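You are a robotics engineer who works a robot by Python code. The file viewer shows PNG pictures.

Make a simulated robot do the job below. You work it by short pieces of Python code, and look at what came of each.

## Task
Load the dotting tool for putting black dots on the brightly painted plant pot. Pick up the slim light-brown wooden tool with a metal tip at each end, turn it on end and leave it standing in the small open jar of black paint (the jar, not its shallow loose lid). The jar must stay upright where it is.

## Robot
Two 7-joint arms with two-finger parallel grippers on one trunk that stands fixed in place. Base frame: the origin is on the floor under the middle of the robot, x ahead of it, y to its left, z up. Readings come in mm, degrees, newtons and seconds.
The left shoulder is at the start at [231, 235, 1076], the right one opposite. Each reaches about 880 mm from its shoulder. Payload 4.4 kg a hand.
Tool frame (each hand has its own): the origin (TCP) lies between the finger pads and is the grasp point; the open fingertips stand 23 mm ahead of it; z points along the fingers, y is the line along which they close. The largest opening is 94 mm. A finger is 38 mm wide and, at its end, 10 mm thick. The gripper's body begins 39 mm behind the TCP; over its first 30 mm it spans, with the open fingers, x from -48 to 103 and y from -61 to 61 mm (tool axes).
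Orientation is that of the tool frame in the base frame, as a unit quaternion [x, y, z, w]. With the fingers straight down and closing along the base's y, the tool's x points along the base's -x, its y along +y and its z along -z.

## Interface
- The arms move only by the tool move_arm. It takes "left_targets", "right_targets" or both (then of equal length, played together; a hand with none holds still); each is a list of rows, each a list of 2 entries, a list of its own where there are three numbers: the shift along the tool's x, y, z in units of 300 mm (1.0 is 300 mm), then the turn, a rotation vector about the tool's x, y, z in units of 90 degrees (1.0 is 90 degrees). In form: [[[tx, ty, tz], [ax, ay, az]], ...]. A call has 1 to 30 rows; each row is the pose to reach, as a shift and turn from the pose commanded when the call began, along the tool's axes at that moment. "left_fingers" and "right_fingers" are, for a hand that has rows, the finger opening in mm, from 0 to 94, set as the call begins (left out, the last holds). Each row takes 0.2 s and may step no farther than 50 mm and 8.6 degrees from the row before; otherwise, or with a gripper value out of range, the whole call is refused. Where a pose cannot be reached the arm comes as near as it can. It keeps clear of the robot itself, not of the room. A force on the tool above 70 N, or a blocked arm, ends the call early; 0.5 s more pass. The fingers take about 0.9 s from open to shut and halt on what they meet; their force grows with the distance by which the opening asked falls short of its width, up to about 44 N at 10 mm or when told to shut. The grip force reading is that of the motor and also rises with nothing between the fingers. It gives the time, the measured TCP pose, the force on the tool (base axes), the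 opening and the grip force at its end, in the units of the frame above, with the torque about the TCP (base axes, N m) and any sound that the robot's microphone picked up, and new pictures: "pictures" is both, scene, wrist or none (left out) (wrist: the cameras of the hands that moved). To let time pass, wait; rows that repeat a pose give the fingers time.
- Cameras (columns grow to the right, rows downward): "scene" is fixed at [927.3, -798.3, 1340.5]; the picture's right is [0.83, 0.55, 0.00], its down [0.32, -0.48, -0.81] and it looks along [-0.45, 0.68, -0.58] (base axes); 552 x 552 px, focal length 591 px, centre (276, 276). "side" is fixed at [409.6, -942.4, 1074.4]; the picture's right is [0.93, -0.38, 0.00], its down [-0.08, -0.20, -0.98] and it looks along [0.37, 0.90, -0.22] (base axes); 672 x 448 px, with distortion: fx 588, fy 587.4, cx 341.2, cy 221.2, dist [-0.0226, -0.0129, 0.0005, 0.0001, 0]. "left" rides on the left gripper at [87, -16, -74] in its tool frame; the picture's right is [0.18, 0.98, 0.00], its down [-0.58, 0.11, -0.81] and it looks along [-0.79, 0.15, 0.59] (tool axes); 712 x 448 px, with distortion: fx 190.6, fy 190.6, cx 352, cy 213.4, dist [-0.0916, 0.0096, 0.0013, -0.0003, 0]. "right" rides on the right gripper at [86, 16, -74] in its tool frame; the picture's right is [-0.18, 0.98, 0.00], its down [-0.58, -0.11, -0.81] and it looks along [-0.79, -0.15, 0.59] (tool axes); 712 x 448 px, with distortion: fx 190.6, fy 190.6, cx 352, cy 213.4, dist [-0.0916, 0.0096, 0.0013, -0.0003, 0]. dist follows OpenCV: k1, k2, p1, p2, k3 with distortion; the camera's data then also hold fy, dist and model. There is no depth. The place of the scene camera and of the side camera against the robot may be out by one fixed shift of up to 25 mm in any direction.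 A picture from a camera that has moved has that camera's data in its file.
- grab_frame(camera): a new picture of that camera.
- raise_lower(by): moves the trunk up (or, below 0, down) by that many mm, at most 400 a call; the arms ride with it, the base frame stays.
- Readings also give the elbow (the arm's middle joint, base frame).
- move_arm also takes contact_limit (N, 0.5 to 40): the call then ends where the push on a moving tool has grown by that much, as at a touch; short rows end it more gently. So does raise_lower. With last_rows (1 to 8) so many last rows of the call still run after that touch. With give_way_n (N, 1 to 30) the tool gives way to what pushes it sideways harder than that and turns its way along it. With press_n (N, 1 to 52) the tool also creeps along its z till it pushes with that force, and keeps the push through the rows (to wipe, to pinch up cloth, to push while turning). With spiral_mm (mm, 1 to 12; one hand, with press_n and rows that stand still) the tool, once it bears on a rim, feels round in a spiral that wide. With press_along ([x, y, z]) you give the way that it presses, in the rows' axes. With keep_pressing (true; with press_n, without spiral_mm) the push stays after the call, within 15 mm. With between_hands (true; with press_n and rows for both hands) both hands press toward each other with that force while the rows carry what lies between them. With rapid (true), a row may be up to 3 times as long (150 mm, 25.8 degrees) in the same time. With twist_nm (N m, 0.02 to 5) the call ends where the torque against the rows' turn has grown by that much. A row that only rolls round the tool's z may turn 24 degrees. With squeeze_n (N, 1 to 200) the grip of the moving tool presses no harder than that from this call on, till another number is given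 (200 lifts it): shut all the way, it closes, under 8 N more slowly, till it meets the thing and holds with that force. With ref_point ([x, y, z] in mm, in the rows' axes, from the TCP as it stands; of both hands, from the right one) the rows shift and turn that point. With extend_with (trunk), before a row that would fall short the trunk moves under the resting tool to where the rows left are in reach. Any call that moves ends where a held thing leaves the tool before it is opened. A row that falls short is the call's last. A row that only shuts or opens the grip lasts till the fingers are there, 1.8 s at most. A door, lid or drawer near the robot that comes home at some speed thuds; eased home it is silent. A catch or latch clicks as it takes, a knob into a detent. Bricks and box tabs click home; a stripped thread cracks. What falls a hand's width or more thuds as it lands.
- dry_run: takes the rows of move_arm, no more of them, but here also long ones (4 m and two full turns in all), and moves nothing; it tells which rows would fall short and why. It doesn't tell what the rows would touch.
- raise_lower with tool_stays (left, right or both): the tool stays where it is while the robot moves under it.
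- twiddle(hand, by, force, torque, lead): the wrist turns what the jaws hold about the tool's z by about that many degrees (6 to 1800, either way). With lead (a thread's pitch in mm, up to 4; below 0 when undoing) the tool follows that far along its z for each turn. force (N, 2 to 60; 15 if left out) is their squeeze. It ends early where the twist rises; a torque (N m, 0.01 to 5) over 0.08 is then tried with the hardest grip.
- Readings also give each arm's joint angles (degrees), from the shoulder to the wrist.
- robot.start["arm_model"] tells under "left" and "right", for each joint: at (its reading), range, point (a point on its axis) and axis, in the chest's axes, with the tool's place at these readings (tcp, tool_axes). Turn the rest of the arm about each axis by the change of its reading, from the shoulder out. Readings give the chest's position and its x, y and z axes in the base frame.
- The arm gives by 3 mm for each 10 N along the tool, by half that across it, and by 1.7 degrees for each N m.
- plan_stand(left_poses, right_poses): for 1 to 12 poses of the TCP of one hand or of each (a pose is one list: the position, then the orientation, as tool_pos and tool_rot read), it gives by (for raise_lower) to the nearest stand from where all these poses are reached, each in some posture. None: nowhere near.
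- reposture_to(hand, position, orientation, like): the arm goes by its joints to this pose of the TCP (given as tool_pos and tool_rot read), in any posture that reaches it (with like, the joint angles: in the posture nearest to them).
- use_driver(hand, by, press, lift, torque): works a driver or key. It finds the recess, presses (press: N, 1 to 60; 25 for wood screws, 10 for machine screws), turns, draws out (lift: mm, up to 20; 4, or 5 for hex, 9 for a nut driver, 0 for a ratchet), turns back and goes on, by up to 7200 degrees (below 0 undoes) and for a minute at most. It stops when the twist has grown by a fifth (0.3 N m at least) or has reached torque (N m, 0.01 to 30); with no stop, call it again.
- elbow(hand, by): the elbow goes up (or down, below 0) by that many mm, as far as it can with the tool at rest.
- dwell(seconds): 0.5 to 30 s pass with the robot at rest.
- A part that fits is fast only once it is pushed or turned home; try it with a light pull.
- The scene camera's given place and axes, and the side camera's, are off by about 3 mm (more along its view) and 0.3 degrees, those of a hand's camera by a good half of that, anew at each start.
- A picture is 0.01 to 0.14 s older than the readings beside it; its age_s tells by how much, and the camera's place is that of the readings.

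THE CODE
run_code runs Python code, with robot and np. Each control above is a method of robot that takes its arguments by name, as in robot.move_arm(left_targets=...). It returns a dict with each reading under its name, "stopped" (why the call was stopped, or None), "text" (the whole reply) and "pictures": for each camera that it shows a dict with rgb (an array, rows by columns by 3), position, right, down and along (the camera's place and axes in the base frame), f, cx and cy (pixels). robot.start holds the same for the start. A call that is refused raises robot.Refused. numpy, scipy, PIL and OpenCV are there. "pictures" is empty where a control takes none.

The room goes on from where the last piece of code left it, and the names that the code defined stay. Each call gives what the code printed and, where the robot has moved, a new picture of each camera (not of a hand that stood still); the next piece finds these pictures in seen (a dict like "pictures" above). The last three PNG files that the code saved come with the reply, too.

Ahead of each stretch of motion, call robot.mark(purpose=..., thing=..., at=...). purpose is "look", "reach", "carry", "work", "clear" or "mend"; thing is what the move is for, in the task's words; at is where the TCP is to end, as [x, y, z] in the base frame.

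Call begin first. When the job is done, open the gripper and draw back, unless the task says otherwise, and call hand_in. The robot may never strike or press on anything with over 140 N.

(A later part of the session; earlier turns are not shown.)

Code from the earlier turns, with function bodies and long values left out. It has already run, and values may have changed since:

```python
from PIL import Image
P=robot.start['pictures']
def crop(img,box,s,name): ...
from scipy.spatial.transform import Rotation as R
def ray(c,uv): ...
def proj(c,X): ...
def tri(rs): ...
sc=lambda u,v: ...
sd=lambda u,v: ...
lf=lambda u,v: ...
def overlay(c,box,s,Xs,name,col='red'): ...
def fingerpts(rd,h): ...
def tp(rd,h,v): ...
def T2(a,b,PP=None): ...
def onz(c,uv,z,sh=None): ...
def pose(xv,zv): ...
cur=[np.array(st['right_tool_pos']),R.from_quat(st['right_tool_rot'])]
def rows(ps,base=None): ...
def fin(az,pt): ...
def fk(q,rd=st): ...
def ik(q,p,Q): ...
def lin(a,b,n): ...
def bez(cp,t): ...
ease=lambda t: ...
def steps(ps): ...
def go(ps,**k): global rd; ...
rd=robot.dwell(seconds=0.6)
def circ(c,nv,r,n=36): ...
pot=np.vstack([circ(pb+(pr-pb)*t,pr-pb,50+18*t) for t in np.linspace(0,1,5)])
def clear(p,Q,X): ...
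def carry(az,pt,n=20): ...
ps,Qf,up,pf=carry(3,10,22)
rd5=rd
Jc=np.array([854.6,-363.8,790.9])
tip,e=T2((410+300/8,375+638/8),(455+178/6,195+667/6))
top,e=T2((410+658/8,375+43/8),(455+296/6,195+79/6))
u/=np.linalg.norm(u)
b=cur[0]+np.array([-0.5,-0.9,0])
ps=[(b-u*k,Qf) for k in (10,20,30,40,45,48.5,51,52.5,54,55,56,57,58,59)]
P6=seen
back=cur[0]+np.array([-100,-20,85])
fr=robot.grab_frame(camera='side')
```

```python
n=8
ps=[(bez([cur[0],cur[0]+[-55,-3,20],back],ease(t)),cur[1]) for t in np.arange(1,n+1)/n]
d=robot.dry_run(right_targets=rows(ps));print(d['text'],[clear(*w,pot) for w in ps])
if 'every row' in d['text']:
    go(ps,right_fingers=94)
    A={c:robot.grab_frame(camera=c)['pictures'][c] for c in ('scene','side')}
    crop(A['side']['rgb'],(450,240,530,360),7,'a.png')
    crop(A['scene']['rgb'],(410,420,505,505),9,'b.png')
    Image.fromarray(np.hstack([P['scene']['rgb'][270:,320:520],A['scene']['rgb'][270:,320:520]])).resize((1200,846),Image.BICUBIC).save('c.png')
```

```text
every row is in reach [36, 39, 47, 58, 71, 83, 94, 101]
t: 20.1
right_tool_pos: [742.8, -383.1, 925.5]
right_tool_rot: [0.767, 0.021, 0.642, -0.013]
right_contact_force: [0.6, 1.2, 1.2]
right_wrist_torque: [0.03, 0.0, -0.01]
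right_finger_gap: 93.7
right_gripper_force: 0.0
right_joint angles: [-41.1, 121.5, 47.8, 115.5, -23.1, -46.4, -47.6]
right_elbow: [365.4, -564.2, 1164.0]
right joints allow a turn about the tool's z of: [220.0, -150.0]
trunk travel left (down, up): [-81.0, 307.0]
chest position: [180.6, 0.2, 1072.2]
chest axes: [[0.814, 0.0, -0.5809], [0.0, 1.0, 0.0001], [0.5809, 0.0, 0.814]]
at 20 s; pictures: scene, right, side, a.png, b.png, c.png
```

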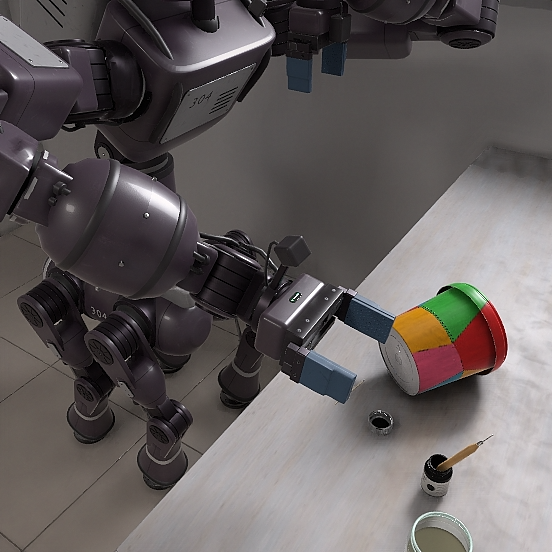

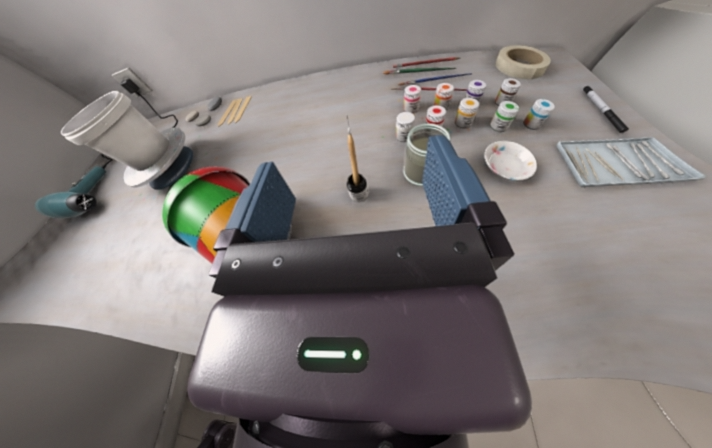

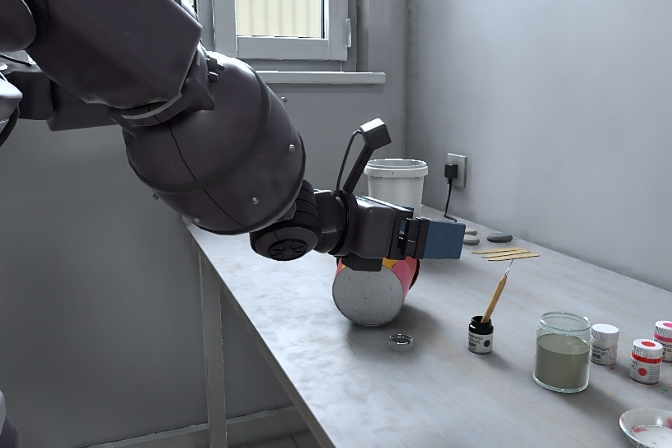

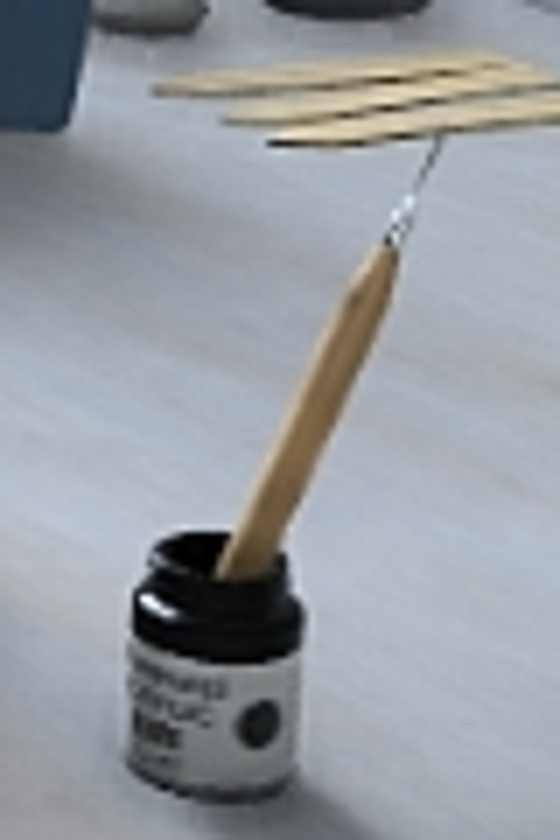

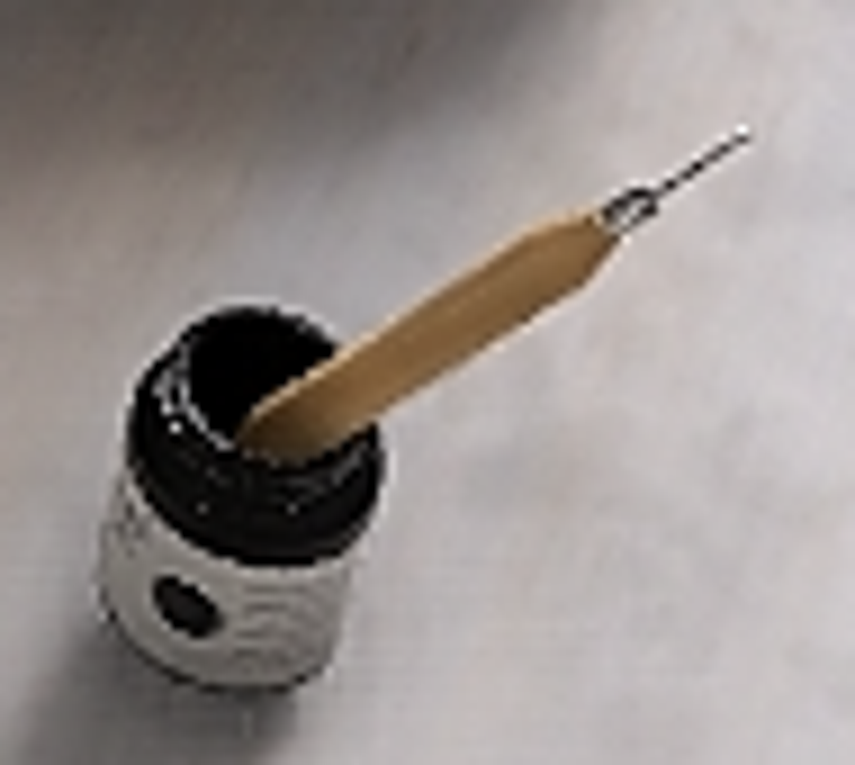

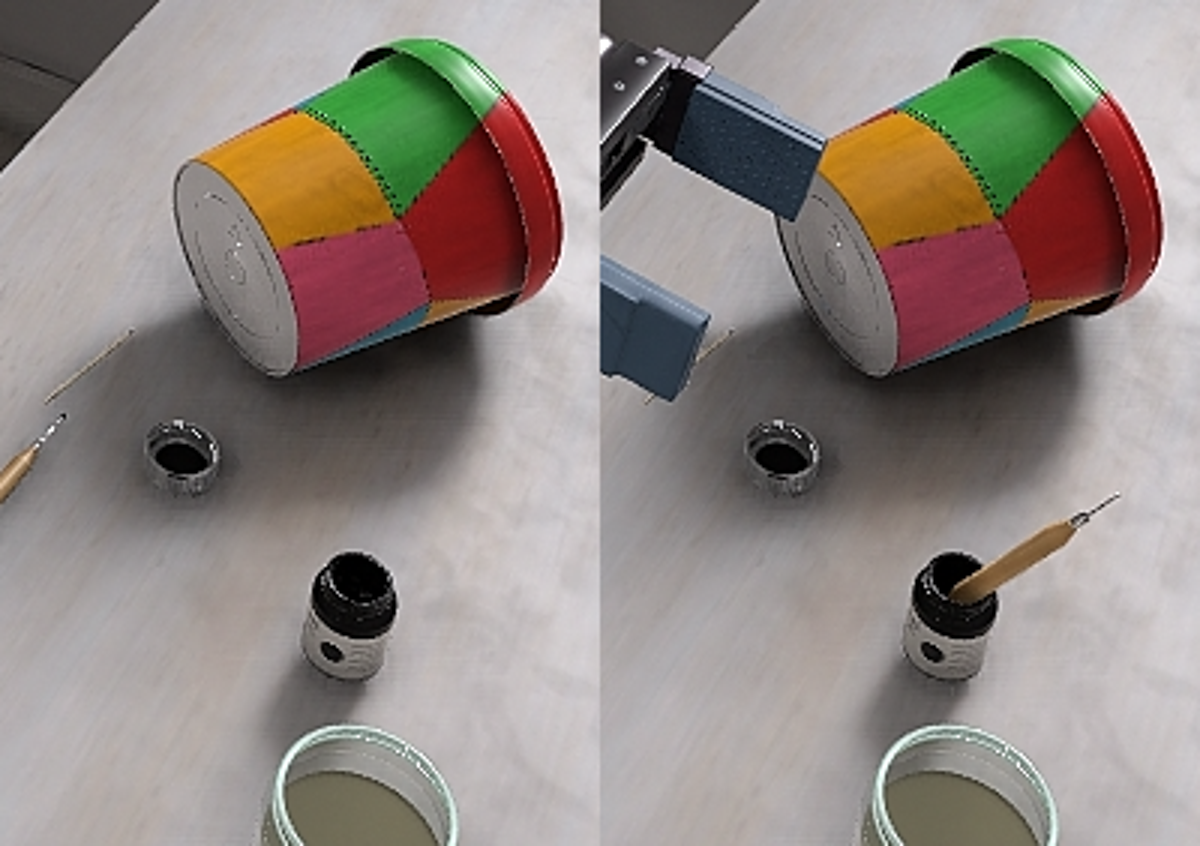

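Request:
hand_in()

```text
Handed in.
```

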